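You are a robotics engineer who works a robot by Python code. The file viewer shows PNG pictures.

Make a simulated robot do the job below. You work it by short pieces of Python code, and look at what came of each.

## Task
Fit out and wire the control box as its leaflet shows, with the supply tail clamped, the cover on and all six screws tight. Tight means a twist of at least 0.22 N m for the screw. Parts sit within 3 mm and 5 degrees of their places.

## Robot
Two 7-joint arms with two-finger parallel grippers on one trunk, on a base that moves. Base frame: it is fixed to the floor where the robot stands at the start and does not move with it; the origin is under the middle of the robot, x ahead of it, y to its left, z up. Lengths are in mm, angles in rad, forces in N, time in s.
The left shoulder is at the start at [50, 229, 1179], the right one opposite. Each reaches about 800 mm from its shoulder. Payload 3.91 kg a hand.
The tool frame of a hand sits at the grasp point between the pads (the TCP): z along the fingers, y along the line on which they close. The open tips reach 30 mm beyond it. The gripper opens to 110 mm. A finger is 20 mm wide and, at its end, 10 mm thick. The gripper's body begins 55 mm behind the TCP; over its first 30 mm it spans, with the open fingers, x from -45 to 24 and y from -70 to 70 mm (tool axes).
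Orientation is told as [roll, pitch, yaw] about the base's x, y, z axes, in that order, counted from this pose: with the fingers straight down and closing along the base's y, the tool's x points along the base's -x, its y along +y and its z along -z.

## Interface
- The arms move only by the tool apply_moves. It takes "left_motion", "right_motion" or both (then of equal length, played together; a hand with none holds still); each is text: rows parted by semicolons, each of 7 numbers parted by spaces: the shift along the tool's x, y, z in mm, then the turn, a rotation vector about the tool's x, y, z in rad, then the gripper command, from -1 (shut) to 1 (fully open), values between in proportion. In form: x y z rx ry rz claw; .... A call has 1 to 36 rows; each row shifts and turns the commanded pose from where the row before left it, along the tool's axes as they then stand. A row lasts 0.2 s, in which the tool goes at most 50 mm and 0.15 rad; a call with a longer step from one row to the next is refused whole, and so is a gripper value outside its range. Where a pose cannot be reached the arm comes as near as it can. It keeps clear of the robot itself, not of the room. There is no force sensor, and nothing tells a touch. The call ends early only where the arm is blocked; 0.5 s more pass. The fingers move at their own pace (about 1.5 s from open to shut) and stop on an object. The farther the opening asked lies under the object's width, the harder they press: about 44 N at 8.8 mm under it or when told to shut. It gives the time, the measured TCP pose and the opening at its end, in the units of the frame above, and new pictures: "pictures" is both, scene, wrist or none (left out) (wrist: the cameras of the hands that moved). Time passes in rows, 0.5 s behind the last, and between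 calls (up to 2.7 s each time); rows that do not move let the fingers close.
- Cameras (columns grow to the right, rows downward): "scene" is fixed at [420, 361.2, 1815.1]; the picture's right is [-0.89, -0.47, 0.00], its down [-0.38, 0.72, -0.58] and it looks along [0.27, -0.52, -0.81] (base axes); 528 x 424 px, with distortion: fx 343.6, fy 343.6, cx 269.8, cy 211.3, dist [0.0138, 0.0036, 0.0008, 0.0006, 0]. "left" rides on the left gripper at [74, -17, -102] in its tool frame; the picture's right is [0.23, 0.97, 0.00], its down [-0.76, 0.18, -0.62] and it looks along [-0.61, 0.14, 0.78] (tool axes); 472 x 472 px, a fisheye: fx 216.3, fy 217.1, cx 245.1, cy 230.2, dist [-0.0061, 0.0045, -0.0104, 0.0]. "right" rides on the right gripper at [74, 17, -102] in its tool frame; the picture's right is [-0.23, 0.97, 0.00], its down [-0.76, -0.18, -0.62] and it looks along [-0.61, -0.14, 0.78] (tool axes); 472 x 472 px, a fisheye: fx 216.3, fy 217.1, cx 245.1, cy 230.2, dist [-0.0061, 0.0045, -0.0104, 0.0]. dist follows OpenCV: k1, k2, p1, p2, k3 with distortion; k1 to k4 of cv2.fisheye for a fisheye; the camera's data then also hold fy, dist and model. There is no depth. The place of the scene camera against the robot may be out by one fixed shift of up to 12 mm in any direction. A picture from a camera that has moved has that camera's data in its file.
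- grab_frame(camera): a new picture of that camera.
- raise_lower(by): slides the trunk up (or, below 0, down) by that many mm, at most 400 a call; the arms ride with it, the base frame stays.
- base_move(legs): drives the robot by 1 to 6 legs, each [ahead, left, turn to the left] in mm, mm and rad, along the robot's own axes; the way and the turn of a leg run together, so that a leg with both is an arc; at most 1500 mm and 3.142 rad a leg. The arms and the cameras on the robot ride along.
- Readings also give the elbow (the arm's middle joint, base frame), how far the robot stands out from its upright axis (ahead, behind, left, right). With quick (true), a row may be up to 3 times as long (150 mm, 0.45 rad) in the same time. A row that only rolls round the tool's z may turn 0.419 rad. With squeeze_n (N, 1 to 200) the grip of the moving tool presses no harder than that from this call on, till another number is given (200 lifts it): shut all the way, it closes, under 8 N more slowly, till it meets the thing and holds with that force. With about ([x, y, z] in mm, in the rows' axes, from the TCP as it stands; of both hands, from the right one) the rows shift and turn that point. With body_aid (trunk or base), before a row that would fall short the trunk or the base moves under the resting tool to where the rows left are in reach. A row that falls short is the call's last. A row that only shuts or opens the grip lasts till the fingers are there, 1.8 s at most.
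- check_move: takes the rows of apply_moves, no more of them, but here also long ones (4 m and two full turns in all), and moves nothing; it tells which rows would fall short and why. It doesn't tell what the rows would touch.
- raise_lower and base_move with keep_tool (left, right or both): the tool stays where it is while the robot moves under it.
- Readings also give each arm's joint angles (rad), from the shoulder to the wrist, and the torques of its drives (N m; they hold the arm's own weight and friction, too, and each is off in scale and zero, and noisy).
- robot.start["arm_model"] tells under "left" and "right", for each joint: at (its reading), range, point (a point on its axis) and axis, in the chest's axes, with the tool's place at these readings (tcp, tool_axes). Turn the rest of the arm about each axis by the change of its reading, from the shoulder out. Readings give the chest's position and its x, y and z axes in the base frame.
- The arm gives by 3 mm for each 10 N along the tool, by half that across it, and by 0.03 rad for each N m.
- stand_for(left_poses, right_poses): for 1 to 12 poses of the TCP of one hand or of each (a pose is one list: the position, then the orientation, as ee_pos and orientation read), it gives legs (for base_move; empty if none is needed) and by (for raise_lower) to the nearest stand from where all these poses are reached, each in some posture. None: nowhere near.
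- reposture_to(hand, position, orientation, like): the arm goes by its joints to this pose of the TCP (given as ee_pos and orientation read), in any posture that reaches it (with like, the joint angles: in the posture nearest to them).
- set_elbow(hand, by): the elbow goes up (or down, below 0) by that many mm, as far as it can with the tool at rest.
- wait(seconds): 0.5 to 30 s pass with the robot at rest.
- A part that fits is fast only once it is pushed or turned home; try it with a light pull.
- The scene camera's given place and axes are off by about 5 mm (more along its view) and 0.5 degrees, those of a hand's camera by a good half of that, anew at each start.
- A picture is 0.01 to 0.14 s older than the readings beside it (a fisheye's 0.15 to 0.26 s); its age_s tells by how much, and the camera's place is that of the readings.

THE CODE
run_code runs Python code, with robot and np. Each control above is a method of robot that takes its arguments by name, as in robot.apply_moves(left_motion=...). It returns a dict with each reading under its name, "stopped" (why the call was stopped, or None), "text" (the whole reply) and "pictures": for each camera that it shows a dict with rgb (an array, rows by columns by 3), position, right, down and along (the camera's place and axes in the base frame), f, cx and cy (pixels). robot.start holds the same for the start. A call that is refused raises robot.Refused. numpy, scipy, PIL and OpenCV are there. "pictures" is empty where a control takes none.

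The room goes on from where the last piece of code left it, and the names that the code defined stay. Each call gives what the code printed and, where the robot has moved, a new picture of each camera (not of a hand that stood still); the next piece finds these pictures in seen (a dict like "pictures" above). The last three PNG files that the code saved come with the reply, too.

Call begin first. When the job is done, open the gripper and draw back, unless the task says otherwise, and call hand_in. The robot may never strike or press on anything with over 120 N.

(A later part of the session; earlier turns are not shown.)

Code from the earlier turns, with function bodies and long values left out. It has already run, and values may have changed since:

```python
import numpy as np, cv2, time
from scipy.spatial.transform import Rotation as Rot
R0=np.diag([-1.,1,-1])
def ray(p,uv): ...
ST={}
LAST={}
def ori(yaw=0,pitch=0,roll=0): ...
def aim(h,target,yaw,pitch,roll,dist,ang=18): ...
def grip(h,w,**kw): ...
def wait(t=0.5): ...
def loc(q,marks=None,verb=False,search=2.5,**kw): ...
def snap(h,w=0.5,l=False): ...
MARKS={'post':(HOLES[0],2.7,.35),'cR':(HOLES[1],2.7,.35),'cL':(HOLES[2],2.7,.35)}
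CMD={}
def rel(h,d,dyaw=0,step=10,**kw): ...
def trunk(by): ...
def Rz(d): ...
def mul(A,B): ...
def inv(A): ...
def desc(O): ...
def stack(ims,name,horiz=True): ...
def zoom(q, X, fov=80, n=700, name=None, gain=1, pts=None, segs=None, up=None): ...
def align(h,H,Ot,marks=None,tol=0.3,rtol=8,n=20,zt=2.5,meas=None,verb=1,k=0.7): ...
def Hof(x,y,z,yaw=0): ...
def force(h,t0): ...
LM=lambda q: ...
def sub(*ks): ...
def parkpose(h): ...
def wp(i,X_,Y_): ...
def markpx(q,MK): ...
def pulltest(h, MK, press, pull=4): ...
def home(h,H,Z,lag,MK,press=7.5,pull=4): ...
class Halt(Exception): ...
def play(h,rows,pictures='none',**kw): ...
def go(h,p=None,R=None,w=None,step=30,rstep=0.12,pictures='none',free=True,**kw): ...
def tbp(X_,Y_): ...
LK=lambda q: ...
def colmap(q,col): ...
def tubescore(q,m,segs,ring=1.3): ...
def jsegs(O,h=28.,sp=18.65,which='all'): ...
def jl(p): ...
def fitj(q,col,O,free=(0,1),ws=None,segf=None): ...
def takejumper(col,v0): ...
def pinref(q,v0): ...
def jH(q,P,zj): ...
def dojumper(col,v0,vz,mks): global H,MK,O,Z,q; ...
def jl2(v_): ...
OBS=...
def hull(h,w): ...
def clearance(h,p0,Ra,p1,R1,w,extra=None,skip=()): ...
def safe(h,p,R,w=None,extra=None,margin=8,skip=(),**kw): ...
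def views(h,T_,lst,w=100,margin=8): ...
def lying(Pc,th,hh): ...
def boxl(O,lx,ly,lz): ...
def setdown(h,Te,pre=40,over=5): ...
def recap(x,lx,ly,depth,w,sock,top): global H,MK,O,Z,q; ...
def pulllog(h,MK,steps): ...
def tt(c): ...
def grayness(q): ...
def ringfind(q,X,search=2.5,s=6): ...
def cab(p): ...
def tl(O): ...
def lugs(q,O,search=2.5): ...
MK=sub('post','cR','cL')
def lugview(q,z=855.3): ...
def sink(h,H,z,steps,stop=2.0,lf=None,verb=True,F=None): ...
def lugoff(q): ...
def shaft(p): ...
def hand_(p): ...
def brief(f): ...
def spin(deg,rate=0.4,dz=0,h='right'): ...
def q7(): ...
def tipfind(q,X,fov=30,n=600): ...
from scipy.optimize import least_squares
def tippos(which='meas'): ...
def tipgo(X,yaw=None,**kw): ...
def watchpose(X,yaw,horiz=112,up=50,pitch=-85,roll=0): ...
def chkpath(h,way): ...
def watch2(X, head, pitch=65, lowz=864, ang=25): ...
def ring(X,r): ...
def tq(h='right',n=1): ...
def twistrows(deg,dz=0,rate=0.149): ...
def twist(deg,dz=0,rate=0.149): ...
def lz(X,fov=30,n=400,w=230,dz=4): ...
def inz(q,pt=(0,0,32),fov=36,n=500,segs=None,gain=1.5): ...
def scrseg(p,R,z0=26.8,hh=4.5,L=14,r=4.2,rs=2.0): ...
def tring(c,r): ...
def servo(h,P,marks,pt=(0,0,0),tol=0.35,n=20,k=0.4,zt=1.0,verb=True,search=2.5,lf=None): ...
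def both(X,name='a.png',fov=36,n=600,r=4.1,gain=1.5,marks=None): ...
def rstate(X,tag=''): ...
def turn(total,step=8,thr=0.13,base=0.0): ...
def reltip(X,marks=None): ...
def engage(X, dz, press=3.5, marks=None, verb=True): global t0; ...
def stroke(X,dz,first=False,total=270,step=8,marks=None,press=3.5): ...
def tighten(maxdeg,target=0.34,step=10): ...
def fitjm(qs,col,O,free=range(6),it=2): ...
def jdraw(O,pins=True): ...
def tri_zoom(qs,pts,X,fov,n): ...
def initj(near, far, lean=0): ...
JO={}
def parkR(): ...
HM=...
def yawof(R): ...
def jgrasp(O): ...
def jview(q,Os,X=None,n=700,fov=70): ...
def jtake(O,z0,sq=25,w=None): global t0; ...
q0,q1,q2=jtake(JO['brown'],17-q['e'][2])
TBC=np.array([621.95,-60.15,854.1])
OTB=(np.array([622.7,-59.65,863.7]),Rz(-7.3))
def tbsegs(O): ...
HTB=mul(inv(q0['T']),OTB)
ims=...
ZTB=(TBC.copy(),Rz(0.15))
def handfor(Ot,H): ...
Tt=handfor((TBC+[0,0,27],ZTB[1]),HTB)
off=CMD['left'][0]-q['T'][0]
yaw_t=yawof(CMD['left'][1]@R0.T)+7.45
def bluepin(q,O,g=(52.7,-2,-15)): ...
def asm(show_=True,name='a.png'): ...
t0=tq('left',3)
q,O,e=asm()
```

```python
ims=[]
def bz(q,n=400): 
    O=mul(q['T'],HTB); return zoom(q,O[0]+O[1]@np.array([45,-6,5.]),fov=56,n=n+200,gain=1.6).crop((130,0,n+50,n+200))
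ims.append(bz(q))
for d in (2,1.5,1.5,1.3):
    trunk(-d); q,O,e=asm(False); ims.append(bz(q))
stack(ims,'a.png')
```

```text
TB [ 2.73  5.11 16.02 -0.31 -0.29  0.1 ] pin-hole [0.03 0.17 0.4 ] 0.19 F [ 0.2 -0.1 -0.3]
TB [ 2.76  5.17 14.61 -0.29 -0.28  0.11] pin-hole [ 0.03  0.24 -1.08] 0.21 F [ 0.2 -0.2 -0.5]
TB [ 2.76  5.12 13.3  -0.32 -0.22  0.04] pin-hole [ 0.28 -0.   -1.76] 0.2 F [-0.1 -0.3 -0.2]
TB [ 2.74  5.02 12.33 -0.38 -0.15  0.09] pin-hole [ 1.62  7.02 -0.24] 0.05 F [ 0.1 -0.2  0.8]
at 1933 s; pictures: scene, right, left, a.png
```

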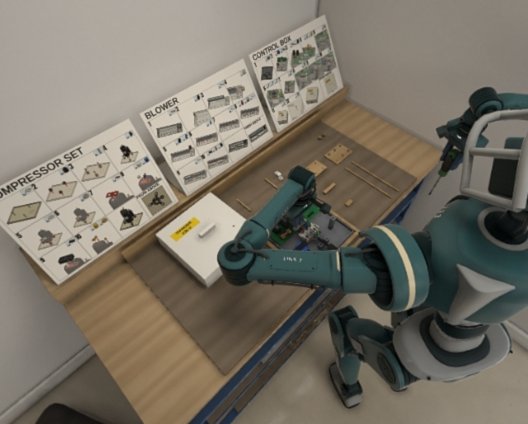

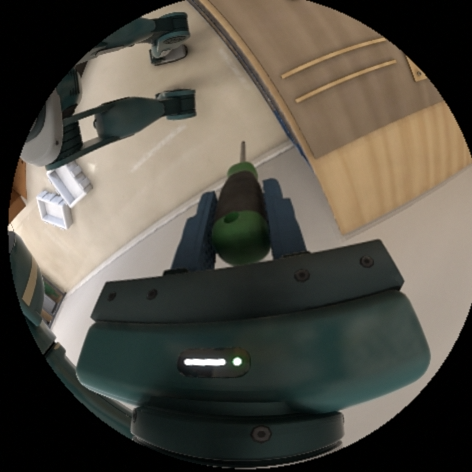

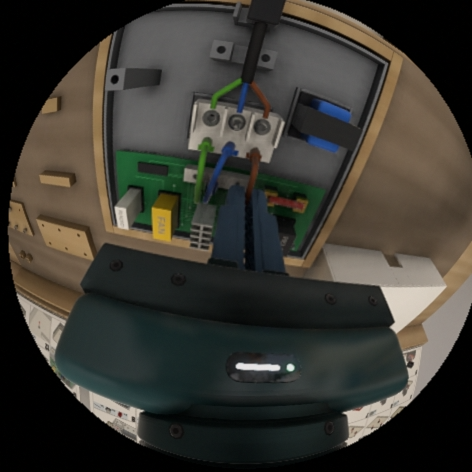

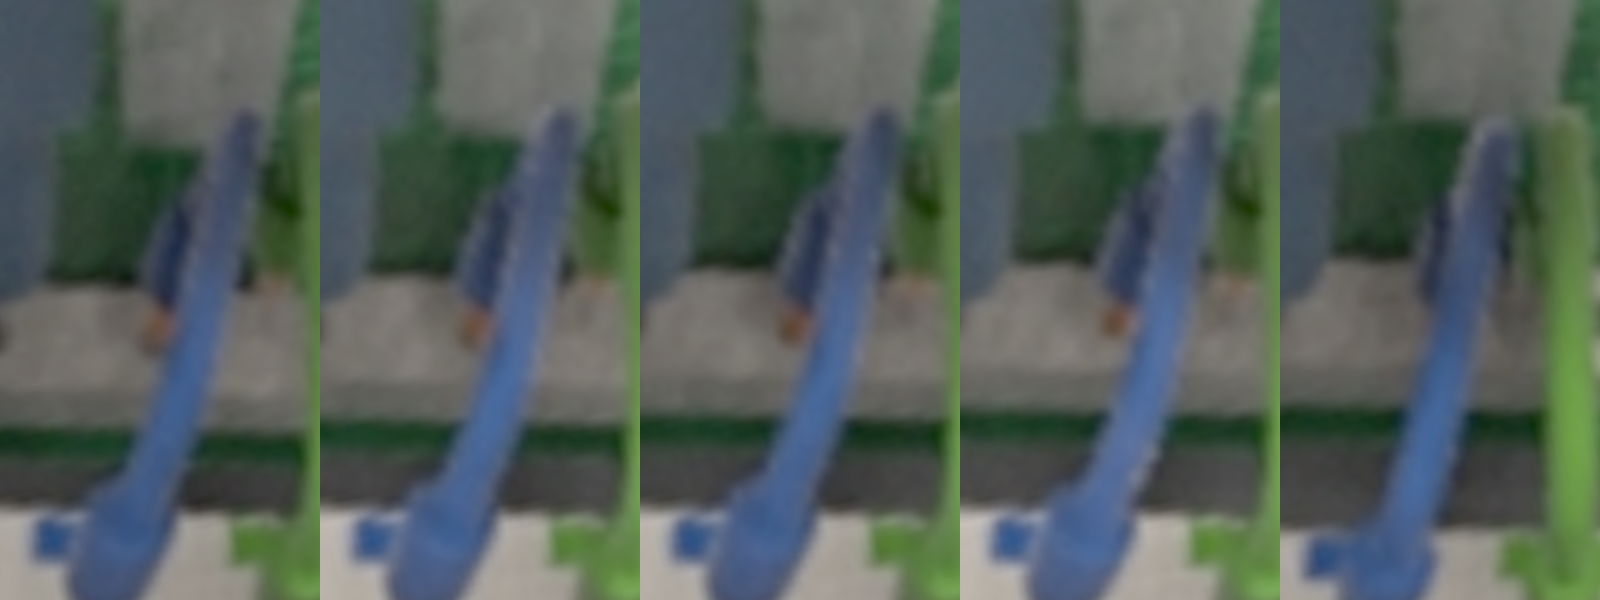

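```python
q,O,e=asm(); qq=q
print(ST['left_gripper_width'])
zoom(q,(640,-58,865),fov=110,n=900,gain=1.5,name='b.png',segs=[ring(MARKS[k][0],2.1) for k in ('hL','hM','hR')]);
```

```text
TB [ 2.71  5.02 12.23 -0.38 -0.16  0.09] pin-hole [1.76 5.48 0.03] 0.05 F [-0.  -0.3  0.1]
3.1
at 1933 s; pictures: scene, a.png, b.png
```

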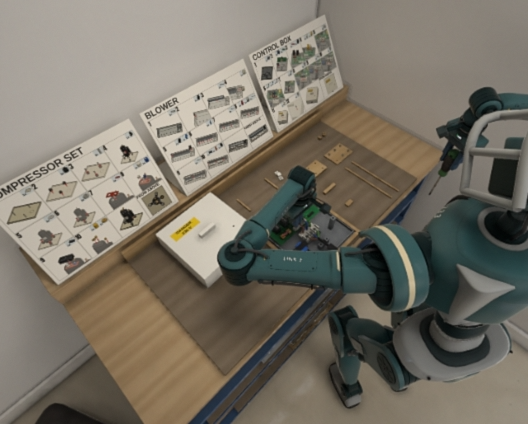

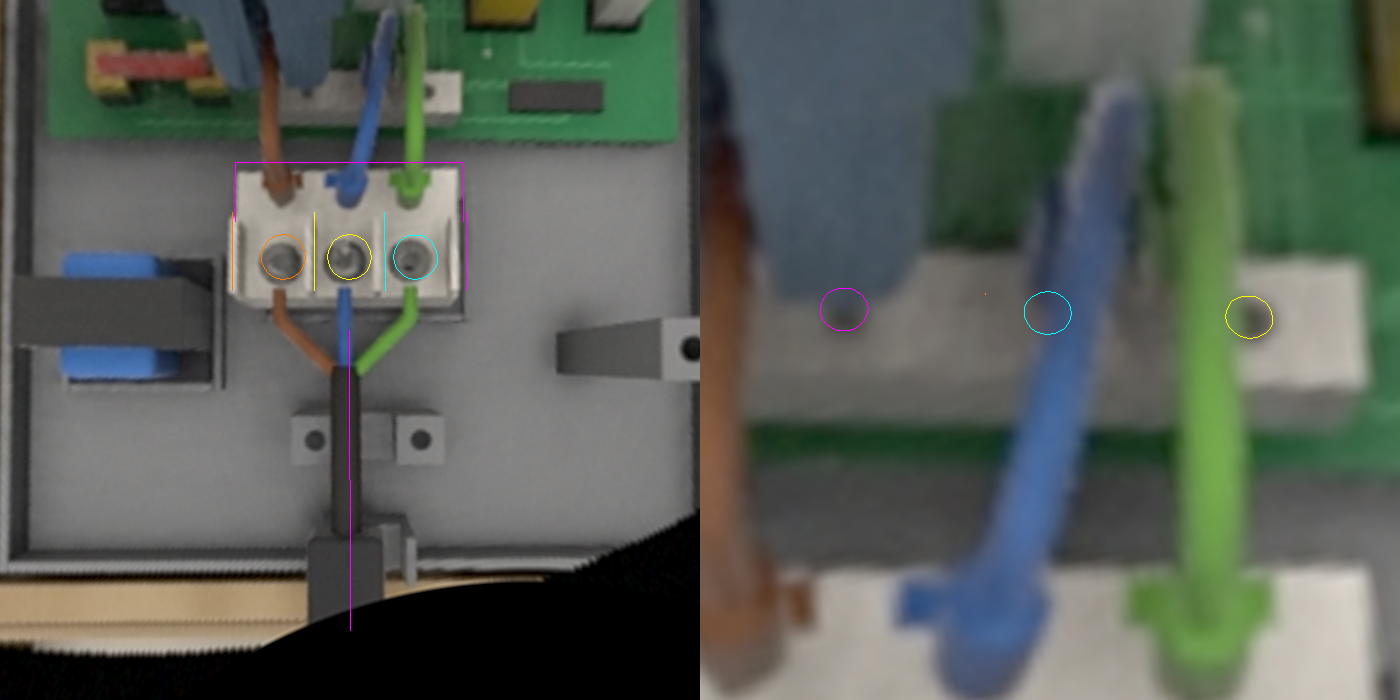

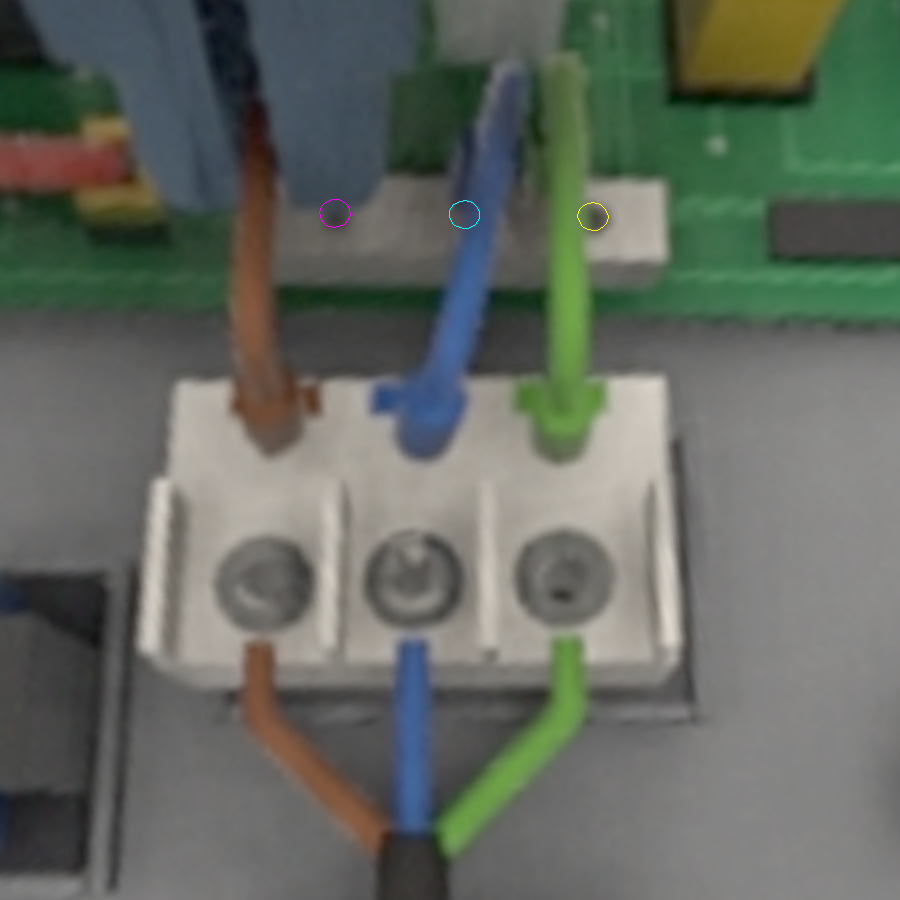

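```python
def pnp(q,pts3,pts2,X,fov,n,O0,up=None,w=None):
    zoom(q,X,fov=fov,n=n,up=up); v=LAST['v']; rays=[ray(v,xy)[0] for xy in pts2]; o=v['position']
    def mk(x): return (O0[0]+x[:3],Rot.from_rotvec(x[3:]/50).as_matrix()@O0[1])
    def res(x):
        O=mk(x); r=[]
        for P,d in zip(pts3,rays):
            e=O[0]+O[1]@np.array(P,float)-o; r+=list(e-d*(e@d))
        return np.r_[r,x*0.01]
    s=least_squares(res,np.zeros(6)); return mk(s.x),np.abs(s.fun[:-6]).max()
P3=[(26.1,31.1,0),(26.1,-31.1,0),(0,17.9,1),(0,-17.9,1),(10,30,9),(-10,30,9),(10,-30,9),(-10,-30,9),(10,9,9),(-10,9,9),(10,-9,9),(-10,-9,9),(17.75,-17.9,0),(-28,0,1.4)]
P2=[(175,380),(666,375),(265,585),(564,577),(161,481),(149,652),(659,481),(673,648),(335,482),(328,650),(488,483),(490,648),(560,432),(412,833)]
O1,r=pnp(qq,P3[:-1],P2[:-1],(640,-58,865),110,900,O); print(desc((O1[0]-TBC,O1[1])),r)
for nm,P in (('brown hole',(17.75,17.9,0)),('blue hole',(17.75,0,0)),('green pin',(55.05,-17.9,-9.6)),('grommet',(-85,0,1.4))):
    print(nm,(O1[0]+O1[1]@np.array(P)-[0,-60.15,854.1]).round(1))
zoom(qq,(620,-58,865),fov=170,n=900,gain=1.5,name='a.png',segs=tbsegs(O1)+[jdraw(mul(O1,(np.array([36.4,-17.9,28.3]),np.eye(3))))]);
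```

```text
[ 2.94  6.2   6.13 -4.79  0.02 -0.14] 0.8467786944243407
brown hole [642.7  24.    4.6]
blue hole [642.6   6.2   6.1]
green pin [679.9 -12.6  -2. ]
grommet [539.9   6.5   7.6]
at 1933 s; pictures: a.png
```

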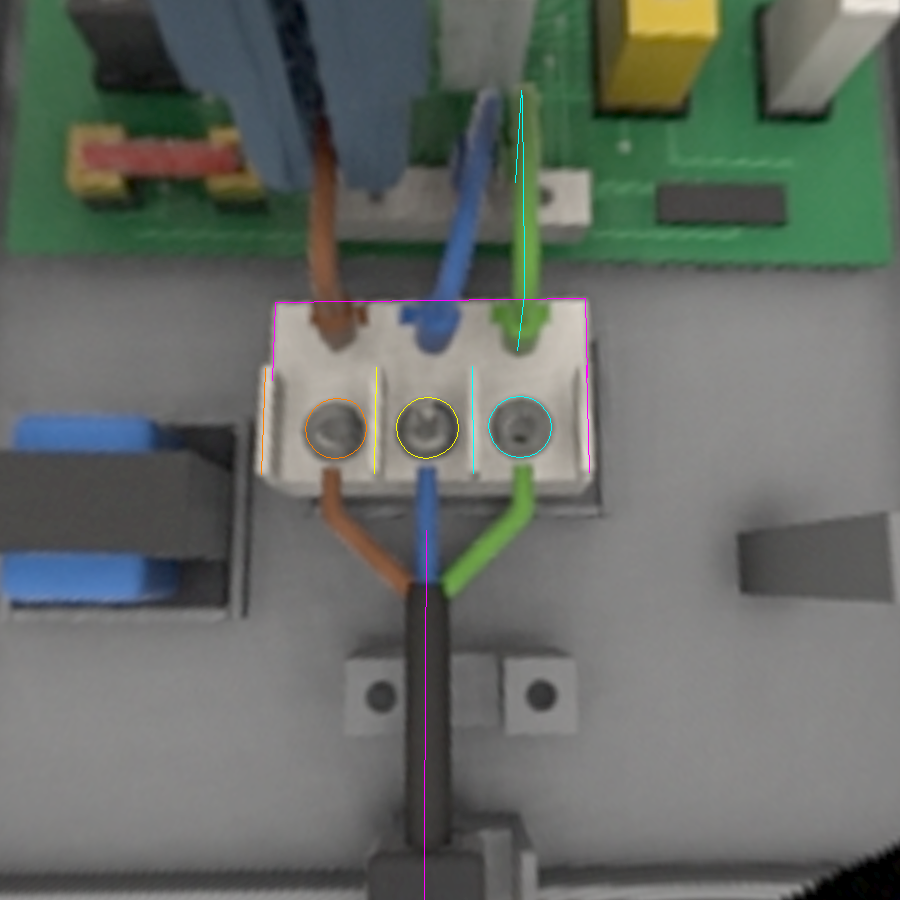

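```python
ims=[]
for d in (4,4,14):
    trunk(d); q=loc(snap('left'),MK); ims.append(zoom(q,(640,-58,865),fov=110,n=520,gain=1.5,segs=tbsegs(O1)))
stack(ims,'a.png')
qh=q
Hb=mul(inv(q1['T']),JO['brown'])
Ob,sc=fitjm([qh],'brown',mul(qh['T'],Hb),free=(1,3,5)); print(sc); Hb2=mul(inv(qh['T']),Ob); print(desc((R0@Hb2[0],R0@Hb2[1])))
stack([jview(qh,[mul(qh['T'],Hb)]),jview(qh,[Ob])],'b.png')
```

```text
0.0953672006726265
[-11.35   0.16 -18.93   1.94  -0.16   1.39]
at 1937 s; pictures: scene, right, left, a.png, b.png
```

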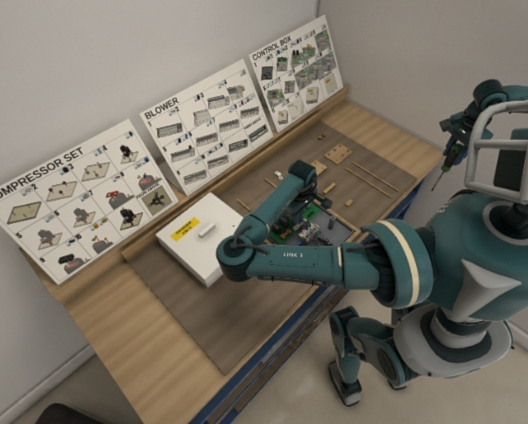

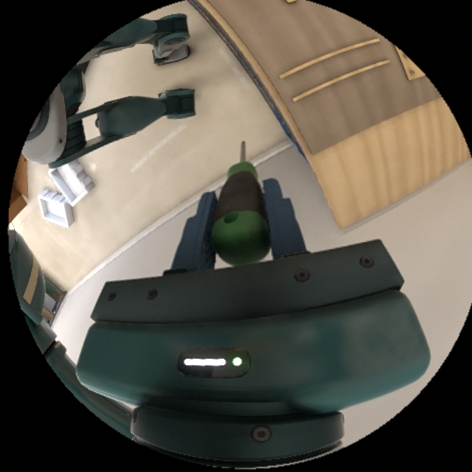

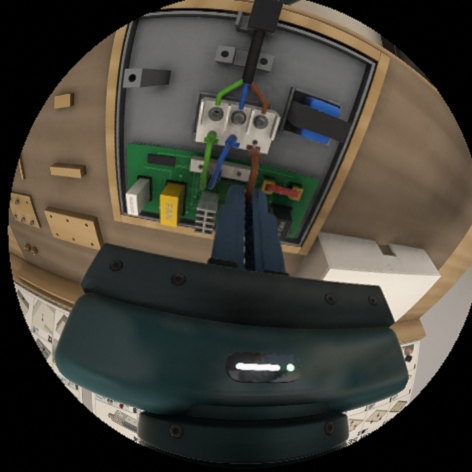

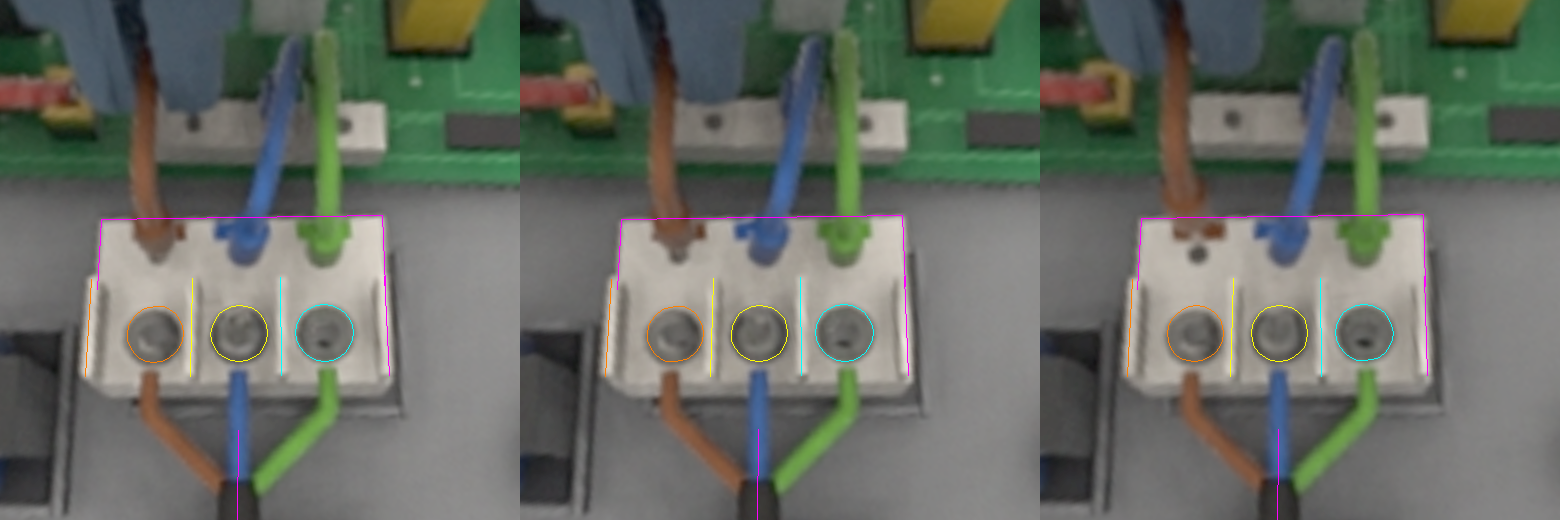

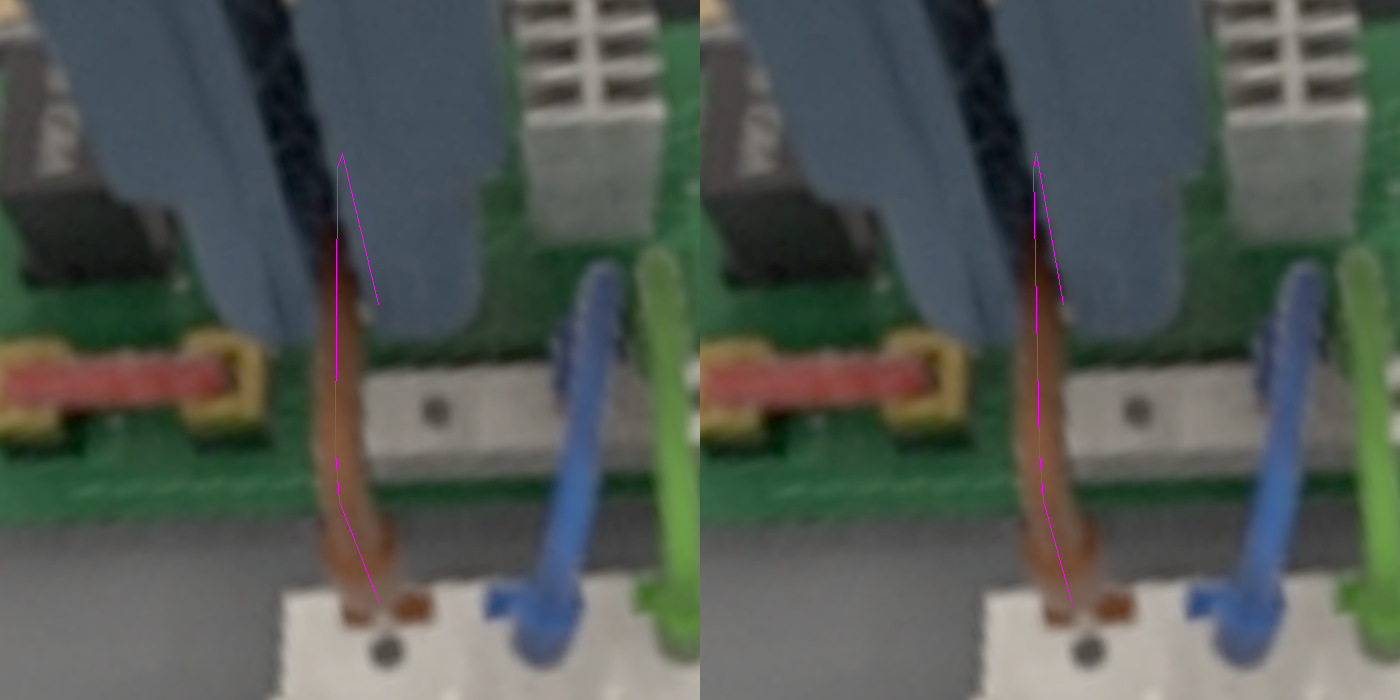

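```python
Hb=Hof(*(R0@Hb[0]+[0,-0.1,0]),0); print(desc((R0@Hb[0],R0@Hb[1])))
def jover(H,Z,marks,yaw=0,first=30):
    # Z: centre between the two hole mouths
    Tt=handfor((np.array(Z,float)+[0,0,28.3+9.6+first],Rz(yaw)),H)
    go('left',Tt[0]+[0,0,40],Tt[1]); go('left',Tt[0],Tt[1],step=12)
    pin=H[0]+H[1]@np.array([0,0,-28.3-9.6])
    q=servo('left',np.array(Z)+[0,0,first],marks,pt=pin,tol=0.8,zt=2)
    O=mul(q['T'],H); dy=yaw-yawof(O[1]); print('yaw err',round(dy,2))
    if abs(dy)>0.3: rel('left',(0,0,0),dyaw=dy)
    trunk(3+q['e'][2]-first)
    q=servo('left',np.array(Z)+[0,0,3],marks,pt=pin,tol=0.28,zt=1.0,n=25)
    O=mul(q['T'],H); print(desc((O[0]-Z,O[1])))
    return q,O
rel('left',(0,0,40),step=20)
ZR=np.array([809.05,-280.5,844.6])
q,O=jover(Hb,ZR,HM)
stack([zoom(q,ZR+[0,0,8],fov=70,n=800,gain=1.4,segs=[jdraw(O),ring(HM['nR'][0],2.1),ring(HM['fR'][0],2.1)]),zoom(q,ZR+[0,0,8],fov=70,n=800,gain=1.4)],'a.png')
```

```text
[-11.35  -0.09 -18.93   0.     0.     0.  ]
servo [1.82, 0.99, 0.91, 0.32] [-0.31 -0.04 -1.84]
yaw err -0.19
servo not converged
servo [0.54, 0.62, 0.64, 0.73, 0.81, 0.69, 0.65, 0.67, 0.62, 0.65, 0.56, 0.52, 0.53, 0.53, 0.41, 0.51, 0.51, 1.01, 0.58, 0.67, 0.65, 0.66, 0.54, 0.75, 0.95] [ 0.95 -0.06 -0.45]
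[-1.01  0.22 41.35 -0.25 -0.09  0.2 ]
at 1968 s; pictures: scene, right, left, a.png
```

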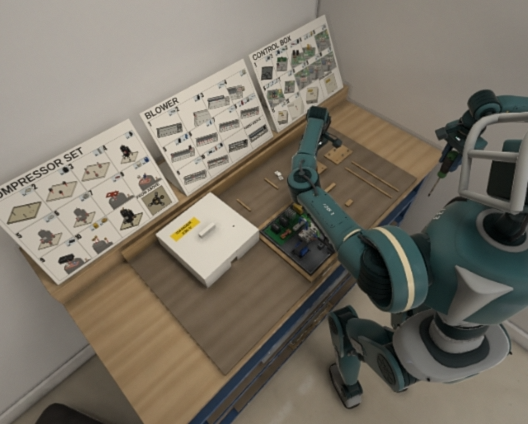

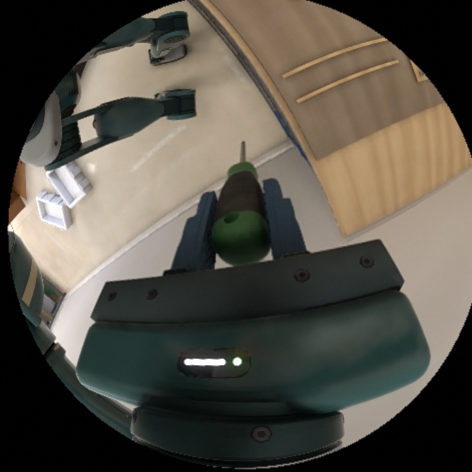

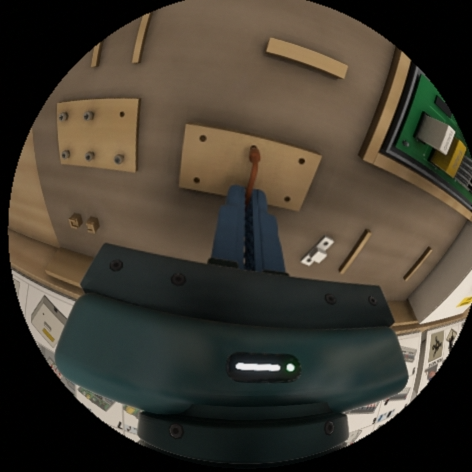

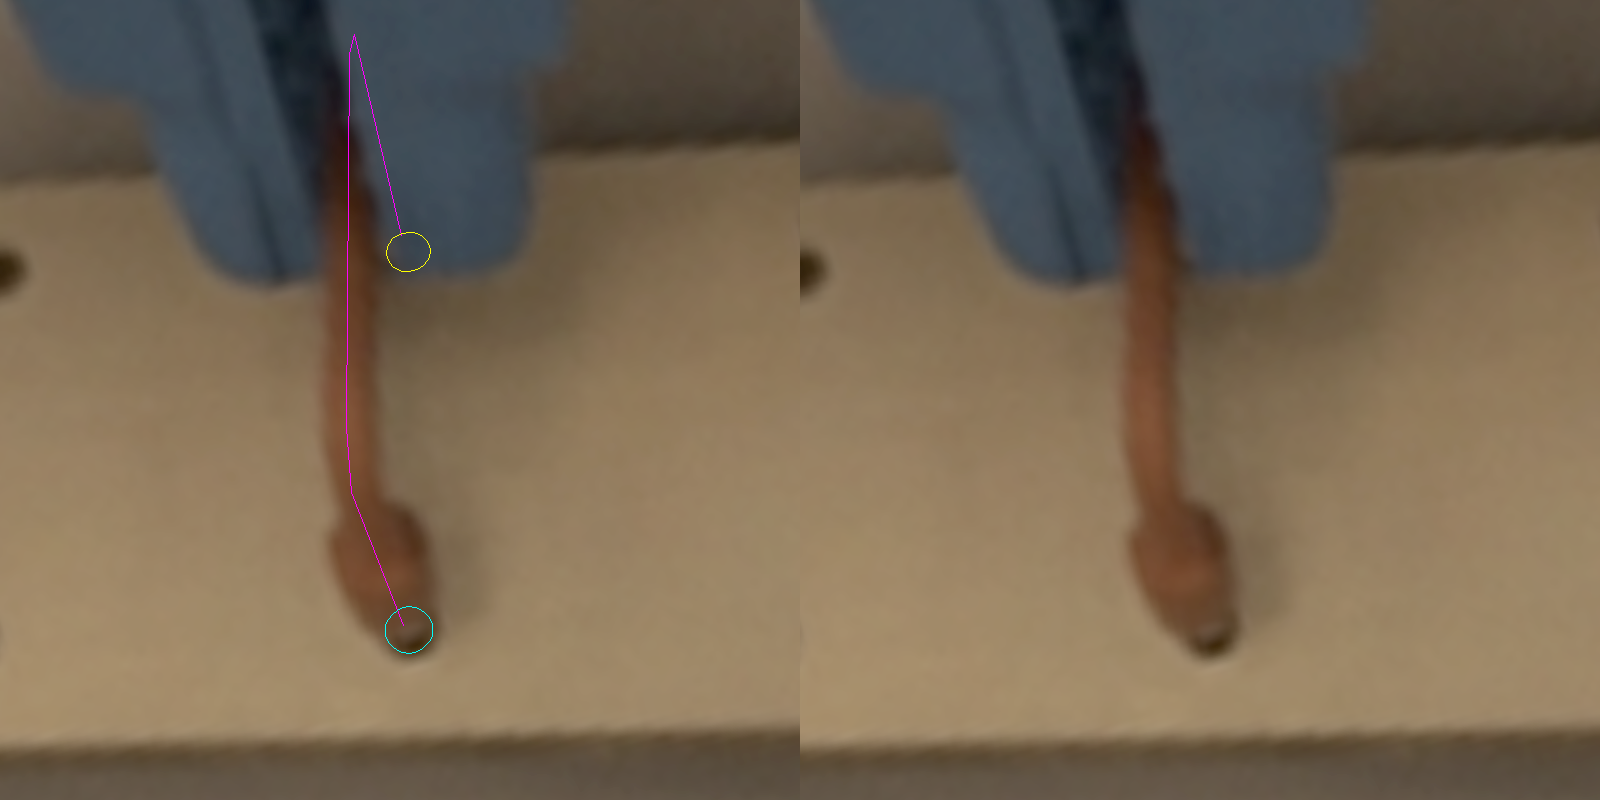

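```python
brief(align)
Hb=Hof(*(R0@Hb[0]+[0,-0.25,0]),0)
HMx=lambda c:{k:v for k,v in HM.items() if k[1] not in c}
q,O=align('left',Hb,(ZR+[0,0,28.3+9.6+2.5],np.eye(3)),HMx('R'),tol=0.3,rtol=8)
print(desc((O[0]-ZR,O[1])))
```

```text
align : range + NULL n <call> <get_iter> <extended_> <for_iter to L17> =>i; snap + NULL h <call> =>q; meas <pop_jump_ to L3> loc + NULL q, marks 1.5 <build_lis> (1.2, 1.2, 4) <list_exte> 3.5 ('sp', 'sr', 'search') <call_kw> =>q; 'loc' q <contains_> <pop_jump_ to L2> print + NULL 'align: no marks' <call> <pop_top> q None <build_tup> <swap> <pop_top> <return_va> mul + NULL q 'T' <binary_su> H <call> =>O; <jump_forw to L4> meas q <call> =>O; Ot 0 <binary_su> O 0 <binary_su> <binary_op -> =>e; Rot from_matrix + NULL|self Ot 1 <binary_su> O 1 <binary_su> T <binary_op @> <call> as_rotvec + NULL|self <call> 1000 <binary_op *> =>r; np abs + NULL|self e None 2 <binary_sl> <call> max + NULL|self <call> tol 1 0.04 i <binary_op *> <binary_op +> <binary_op *> <compare_o <> <copy> <to_bool> <pop_jump_ to L5> <pop_top> abs + NULL e 2 <binary_su> <call> zt <compare_o <> <copy> <to_bool> <pop_jump_ to L5> <pop_top> abs + NULL r 2 <binary_su> <call> rtol <compare_o <> <copy> <to_bool> <pop_jump_ to L5> <pop_top> np abs + NULL|self r None 2 <binary_sl> <call> max + NULL|self <call> max + NULL rtol 8 <call> <compare_o <> =>ok; verb 1 <compare_o bool(>)> <pop_jump_ to L6> verb <to_bool> <pop_jump_ to L7> i 0 <compare_o bool(==)> <pop_jump_ to L6> ok <to_bool> <pop_jump_ to L6> i, n 1 <binary_op -> <compare_o bool(==)> <pop_jump_ to L7> print + NULL 'align' i, e round + NULL|self 2 <call> r round + NULL|self 1 <call> <call> <pop_top> ok <to_bool> <pop_jump_ to L8> i, n 1 <binary_op -> <compare_o bool(==)> <pop_jump_ to L9> q, O <build_tup> <swap> <pop_top> <return_va>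 np abs + NULL|self e <call> max + NULL|self <call> 8 <compare_o bool(>)> <pop_jump_ to L10> print + NULL 'align: large error' e <call> <pop_top> q None <build_tup> <swap> <pop_top> <return_va> CMD h <binary_su> <unpack_se> =>p; =>R; np where + NULL|self np abs + NULL|self r <call> np array + NULL|self 8 8 rtol <build_lis> <call> i 0 <compare_o bool(==)> <pop_jump_ to L11> 0.5 <jump_forw to L12> 0.9 <binary_op *> <compare_o >> r 0 <call> =>r, i; 0 <compare_o bool(==)> <pop_jump_ to L13> np abs + NULL|self e <call> max + NULL|self <call> 1.5 <compare_o bool(>)> <pop_jump_ to L14> 1 <jump_forw to L15> k =>kk; Rot from_rotvec + NULL|self r 1000 <binary_op /> kk <binary_op *> <call> as_matrix + NULL|self <call> =>dR; R H 0 <binary_su> <binary_op @> =>lev; abs + NULL e 2 <binary_su> <call> zt 0.6 <binary_op *> <compare_o bool(<)> <pop_jump_ to L16> 0 e 2 =>; go + NULL h p kk e <binary_op *> <binary_op +> lev <binary_op +> dR lev <binary_op @> <binary_op -> dR R <binary_op @> False 5 ('free', 'step') <call_kw> <pop_top> <extended_> <jump_back to L1> <end_for> <pop_top> <return_co None>

align 0 [ 1.07  0.08 -1.03] [ 4.2  1.8 -3.7]
align 2 [-0.28  0.19 -1.24] [ 3.7  1.1 -3.4]
[ 0.28 -0.19 41.64 -0.21 -0.07  0.2 ]
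at 1971 s; pictures: scene
```

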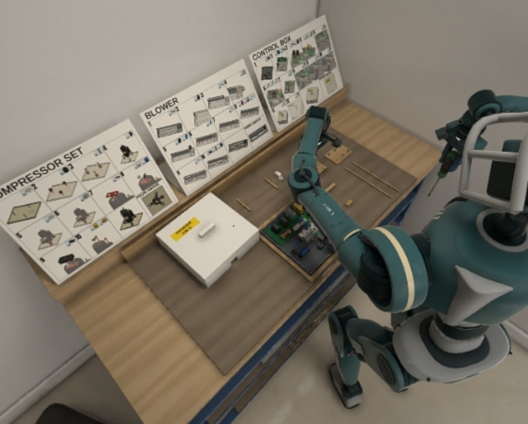

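```python
def jsink(H,Z,marks,h0,stop=3.0,last=0.0):
    # h0: present height of the sleeves above the hole mouths
    global t0
    trunk(-(h0-10.6)); t0=tq('left',3); z=10.6
    for zt_ in (9.3,8.3,7,5,3,1.2,last):
        trunk(zt_-z); z=zt_
        q=loc(snap('left'),marks); O=mul(q['T'],H); f=force('left',t0); print(zt_,(O[0]-Z-[0,0,28.3]).round(2),f.round(1))
        if f[2]>stop: break
    return q,z
q,z=jsink(Hb,ZR,HMx('R'),O[0][2]-ZR[2]-28.3,last=0.3)
zoom(q,ZR+[0,0,8],fov=70,n=700,gain=1.4,segs=[jdraw(mul(q['T'],Hb))],name='a.png');
```

```text
9.3 [ 0.51 -0.11 10.17] [0.1 0.1 0.2]
8.3 [ 0.5  -0.04  8.75] [ 0.2  0.2 -0.6]
7 [ 0.34 -0.12  7.78] [ 0.1  0.2 -0.4]
5 [0.58 0.65 5.44] [-0.2 -0.1 -0.3]
3 [0.63 0.58 3.32] [-0.2  0.1 -0.4]
1.2 [0.56 0.53 2.15] [-0.1 -0.4  1.1]
0.3 [0.56 0.57 2.03] [-0.   0.1  2. ]
at 1980 s; pictures: scene, right, left, a.png
```

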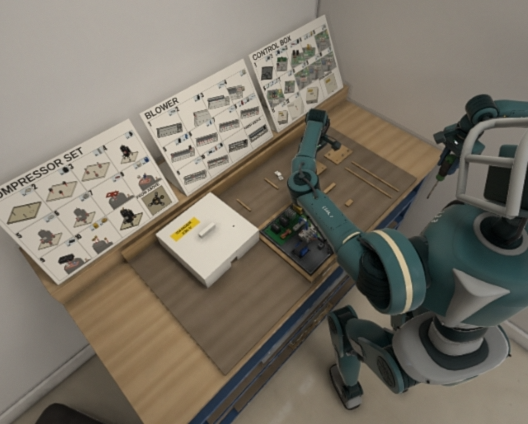

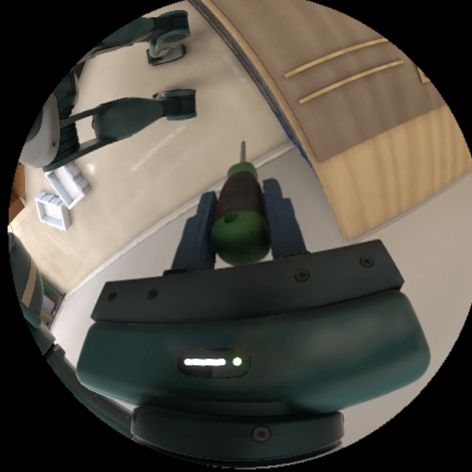

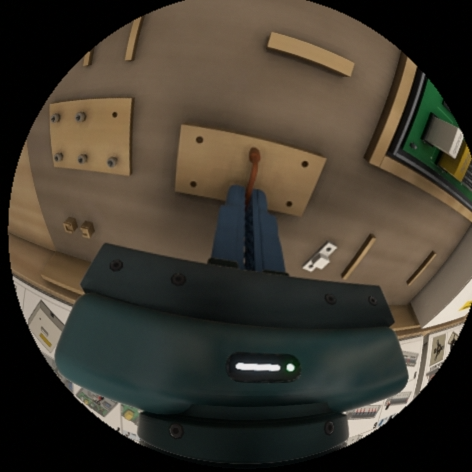

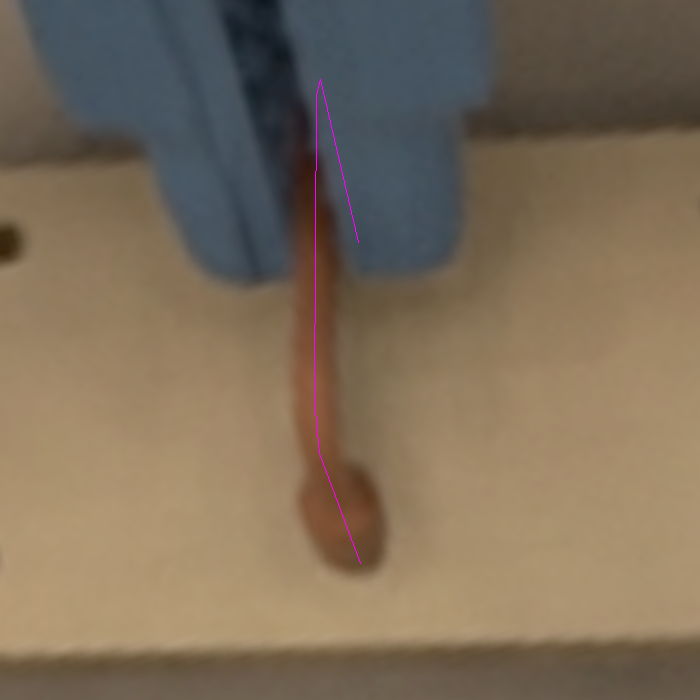

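```python
trunk(0.8); grip('left',12); wait(0.5); trunk(16)
q=loc(snap('left'),HMx('R')); OBR,sc=fitjm([q],'brown',(ZR+[0,0,28.6],np.eye(3)),free=(1,3)); print(sc,desc((OBR[0]-ZR,OBR[1])))
i0=jview(q,[OBR],n=500)
rel('left',(0,0,70),step=25)
OBS['jump']=(630,690,-90,-30,897); OBS['tb']=(605,655,-97,-20,878); OBS['tail']=(515,612,-85,-25,878)
OBS['holder']=(785,833,-326,-235,878)
def survey(lst,X=(630,-58,862)):
    out=[]
    for yaw,pitch,dist,ang in lst:
        p,R=aim('left',X,yaw,pitch,0,dist,ang)
        try:
            pc,Rc=CMD['left']
            safe('left',(pc+p)/2+[0,0,35],Rot.from_matrix([Rc,R]).mean().as_matrix(),w=100)
            safe('left',p,R,w=100); out.append(loc(snap('left'),MK,True)); print(out[-1]['position'])
        except Halt as e: print(yaw,str(e)[:150])
    return out
RV=survey([(0,-15,195,15),(80,45,210,20),(170,30,205,15)])
stack([zoom(x,(645,-58,865),fov=100,n=750,gain=1.3,up=(0,0,1)) for x in RV[:2]],'a.png')
stack([zoom(RV[-1],(645,-58,865),fov=100,n=750,gain=1.3,up=(0,0,1)),i0.resize((750,750))],'b.png')
```

```text
0.07824225723743439 [ 0.    0.95 28.6   0.82  0.    0.  ]
loc ['post', 'cR', 'cL'] [-0.81 -0.25 -1.37 -0.49  0.39  1.09] res 0.23
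[ 532.013  -65.887 1032.422]
loc ['post', 'cR', 'cL'] [-0.43 -0.59  0.08  0.22  0.62  0.83] res 0.21
[ 661.535   26.371 1053.566]
170 left hand would fall short: row 3, 4 (row 3: joint 4 at its end (1 is at the shoulder); short by 5.0 mm and 0.052 rad; the last pose is in reach with
at 1993 s; pictures: scene, right, left, a.png, b.png
```

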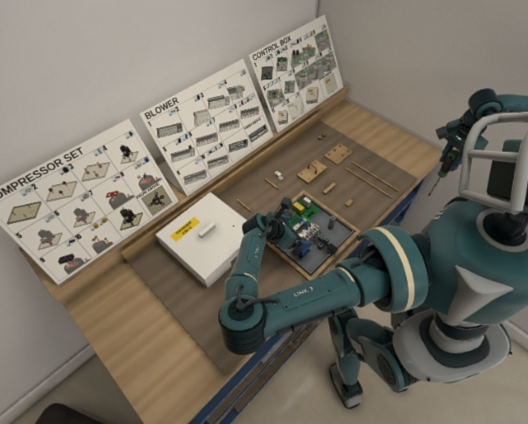

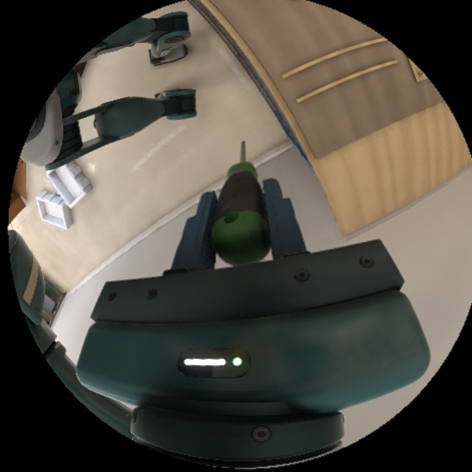

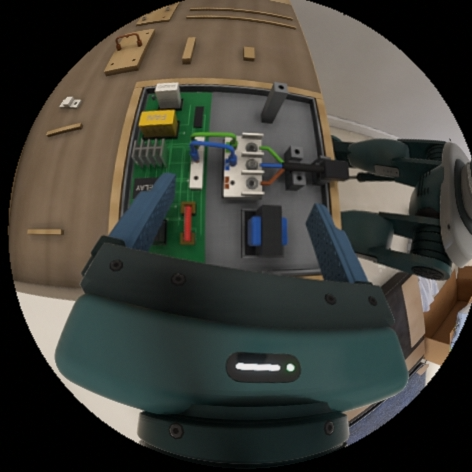

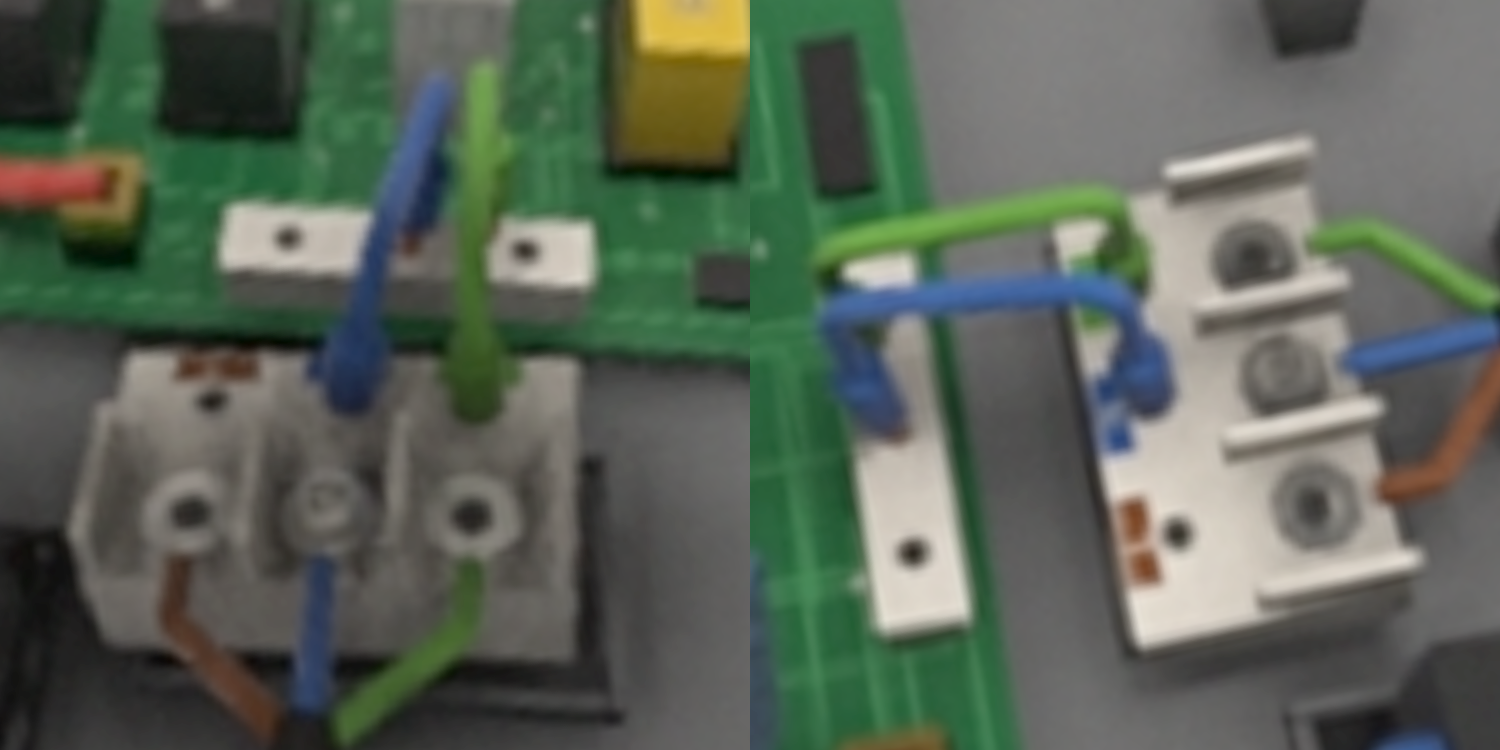

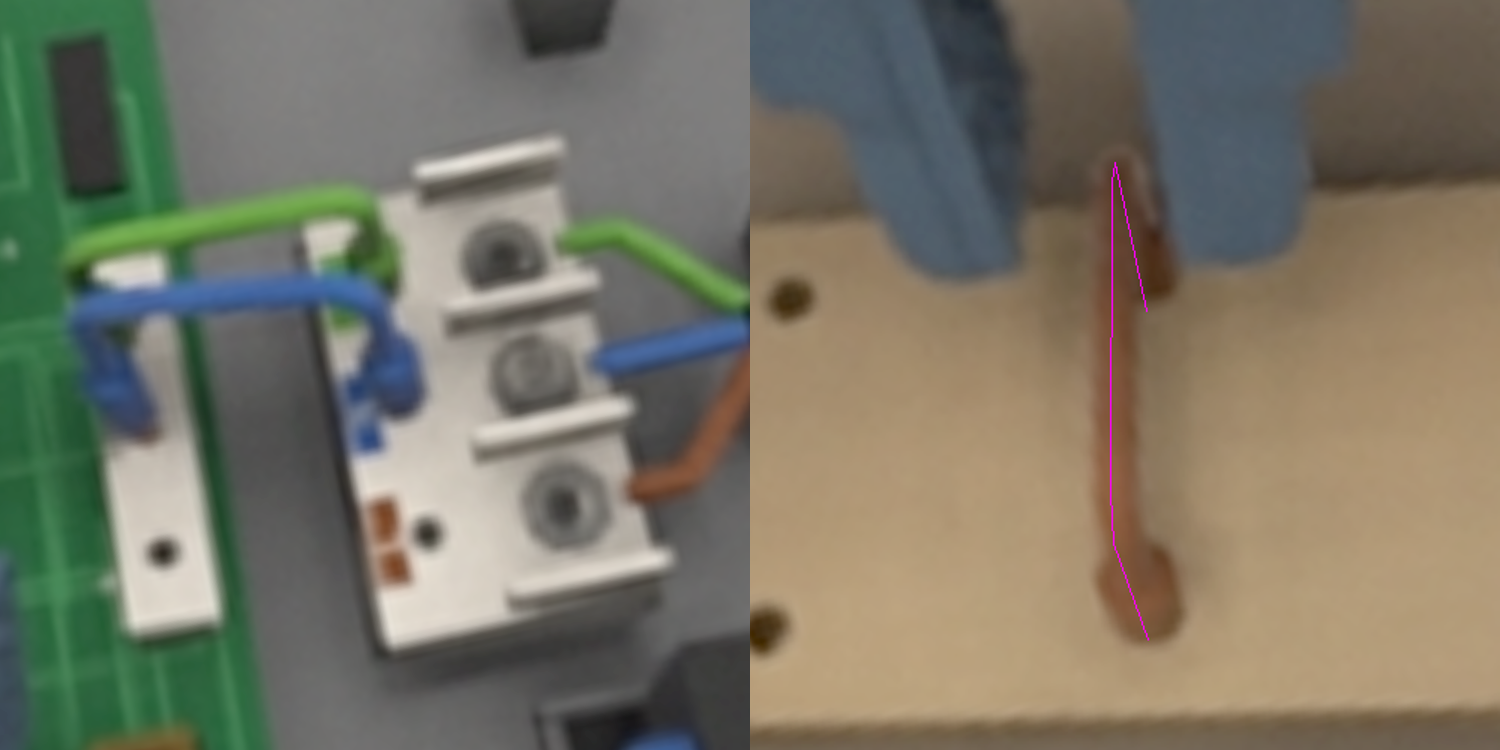

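```python
def mpnp(items,O0):
    # items: (q, X, fov, n, up, [(P3,xy)...])
    obs=[]
    for q,X,fov,n,up,pl in items:
        zoom(q,X,fov=fov,n=n,up=up); v=LAST['v']; obs+=[(np.array(P,float),v['position'].copy(),ray(v,xy)[0]) for P,xy in pl]
    def mk(x): return (O0[0]+x[:3],Rot.from_rotvec(x[3:]/50).as_matrix()@O0[1])
    def res(x):
        O=mk(x); r=[]
        for P,o,d in obs:
            e=O[0]+O[1]@P-o; r+=list(e-d*(e@d))
        return np.array(r)
    s=least_squares(res,np.zeros(6)); return mk(s.x),np.linalg.norm(s.fun.reshape(-1,3),axis=1).round(2)
Xv=(645,-58,865)
O2,r=mpnp([(RV[0],Xv,100,750,(0,0,1),[((26.1,31.1,0),(127,351)),((26.1,-31.1,0),(579,356)),((17.75,17.9,0),(212,401)),((0,17.9,0.6),(188,513)),((0,-17.9,0.6),(472,516))]),
 (RV[1],Xv,100,750,(0,0,1),[((26.1,31.1,0),(388,650)),((17.75,17.9,0),(428,533)),((0,17.9,0.6),(565,504)),((0,-17.9,0.6),(502,258)),((26.1,-31.1,0),(303,212))])],O1)
print(desc((O2[0]-TBC,O2[1])),r)
for nm,P in (('green pin',(55.05,-17.9,-9.6)),('grommet',(-85,0,1.4))):
    print(nm,(O2[0]+O2[1]@np.array(P)-[0,-60.15,854.1]).round(1))
JG=(np.array([36.4,-17.9,28.3]),np.eye(3))
stack([zoom(x,(615,-58,865),fov=190,n=780,gain=1.4,up=(0,0,1),segs=tbsegs(O2)+[jdraw(mul(O2,JG))]) for x in RV],'a.png')
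```

```text
[ 2.21  6.3   9.24 -4.78  3.27 -0.28] [0.17 0.31 0.13 0.49 0.06 0.51 0.32 0.28 0.24 0.28]
green pin [678.6 -12.6  -2. ]
grommet [539.4   6.8  15.5]
at 1993 s; pictures: a.png
```

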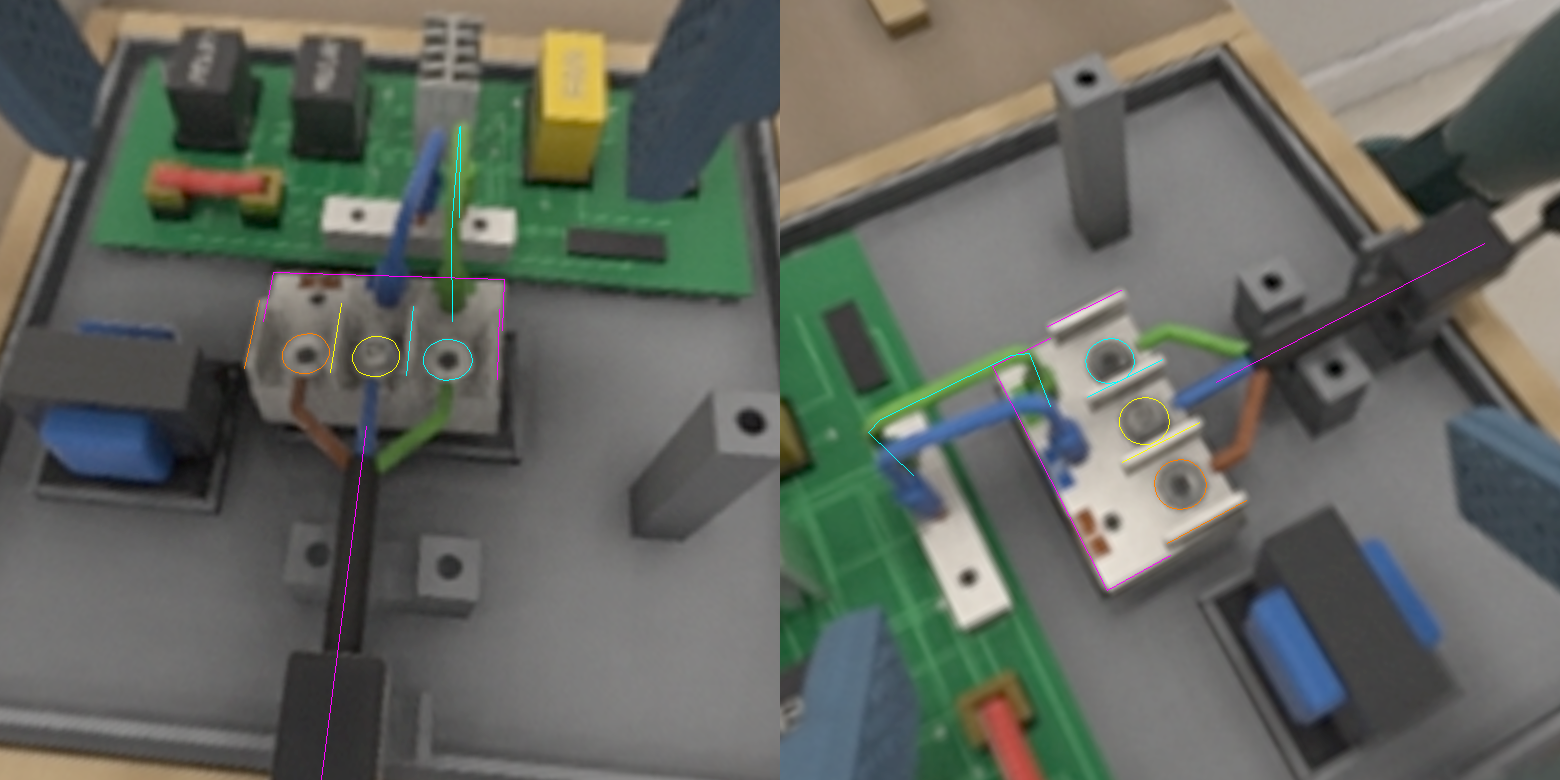

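```python
GT=np.array([19.0,0,19.5])
Tg=(O2[0]+O2[1]@GT,O2[1]@R0); print(desc((Tg[0],O2[1])))
rel('left',(0,0,30),step=20)
safe('left',(640,-40,990),ori(30),w=100)
safe('left',Tg[0]+O2[1]@[0,0,70],Tg[1],w=69)
go('left',Tg[0]+O2[1]@[0,0,32],Tg[1],step=10)
HG=mul(inv(Tg),O2)
q,O=align('left',HG,(O2[0]+O2[1]@[0,0,30],O2[1]),MK,tol=0.5,rtol=8)
def fsegs(T,w,dz=0):
    S=[]
    for s_ in (1,-1):
        S.append([T[0]+T[1]@np.array([x,s_*y,30+dz]) for x,y in ((10,w/2),(10,w/2+10),(-10,w/2+10),(-10,w/2),(10,w/2))])
    return S
zoom(q,(635,-50,860),fov=150,n=900,gain=1.5,segs=tbsegs(O2)+fsegs(q['T'],69,30),name='a.png');
```

```text
[644.25 -52.33 881.66  -4.78   3.27  -0.28]
align 0 [ 1.28 -0.31 -4.15] [-4.   2.8 -4.5]
align 1 [0.16 0.5  0.76] [ 2.8 -3.7  4.3]
at 2000 s; pictures: scene, left, a.png
```

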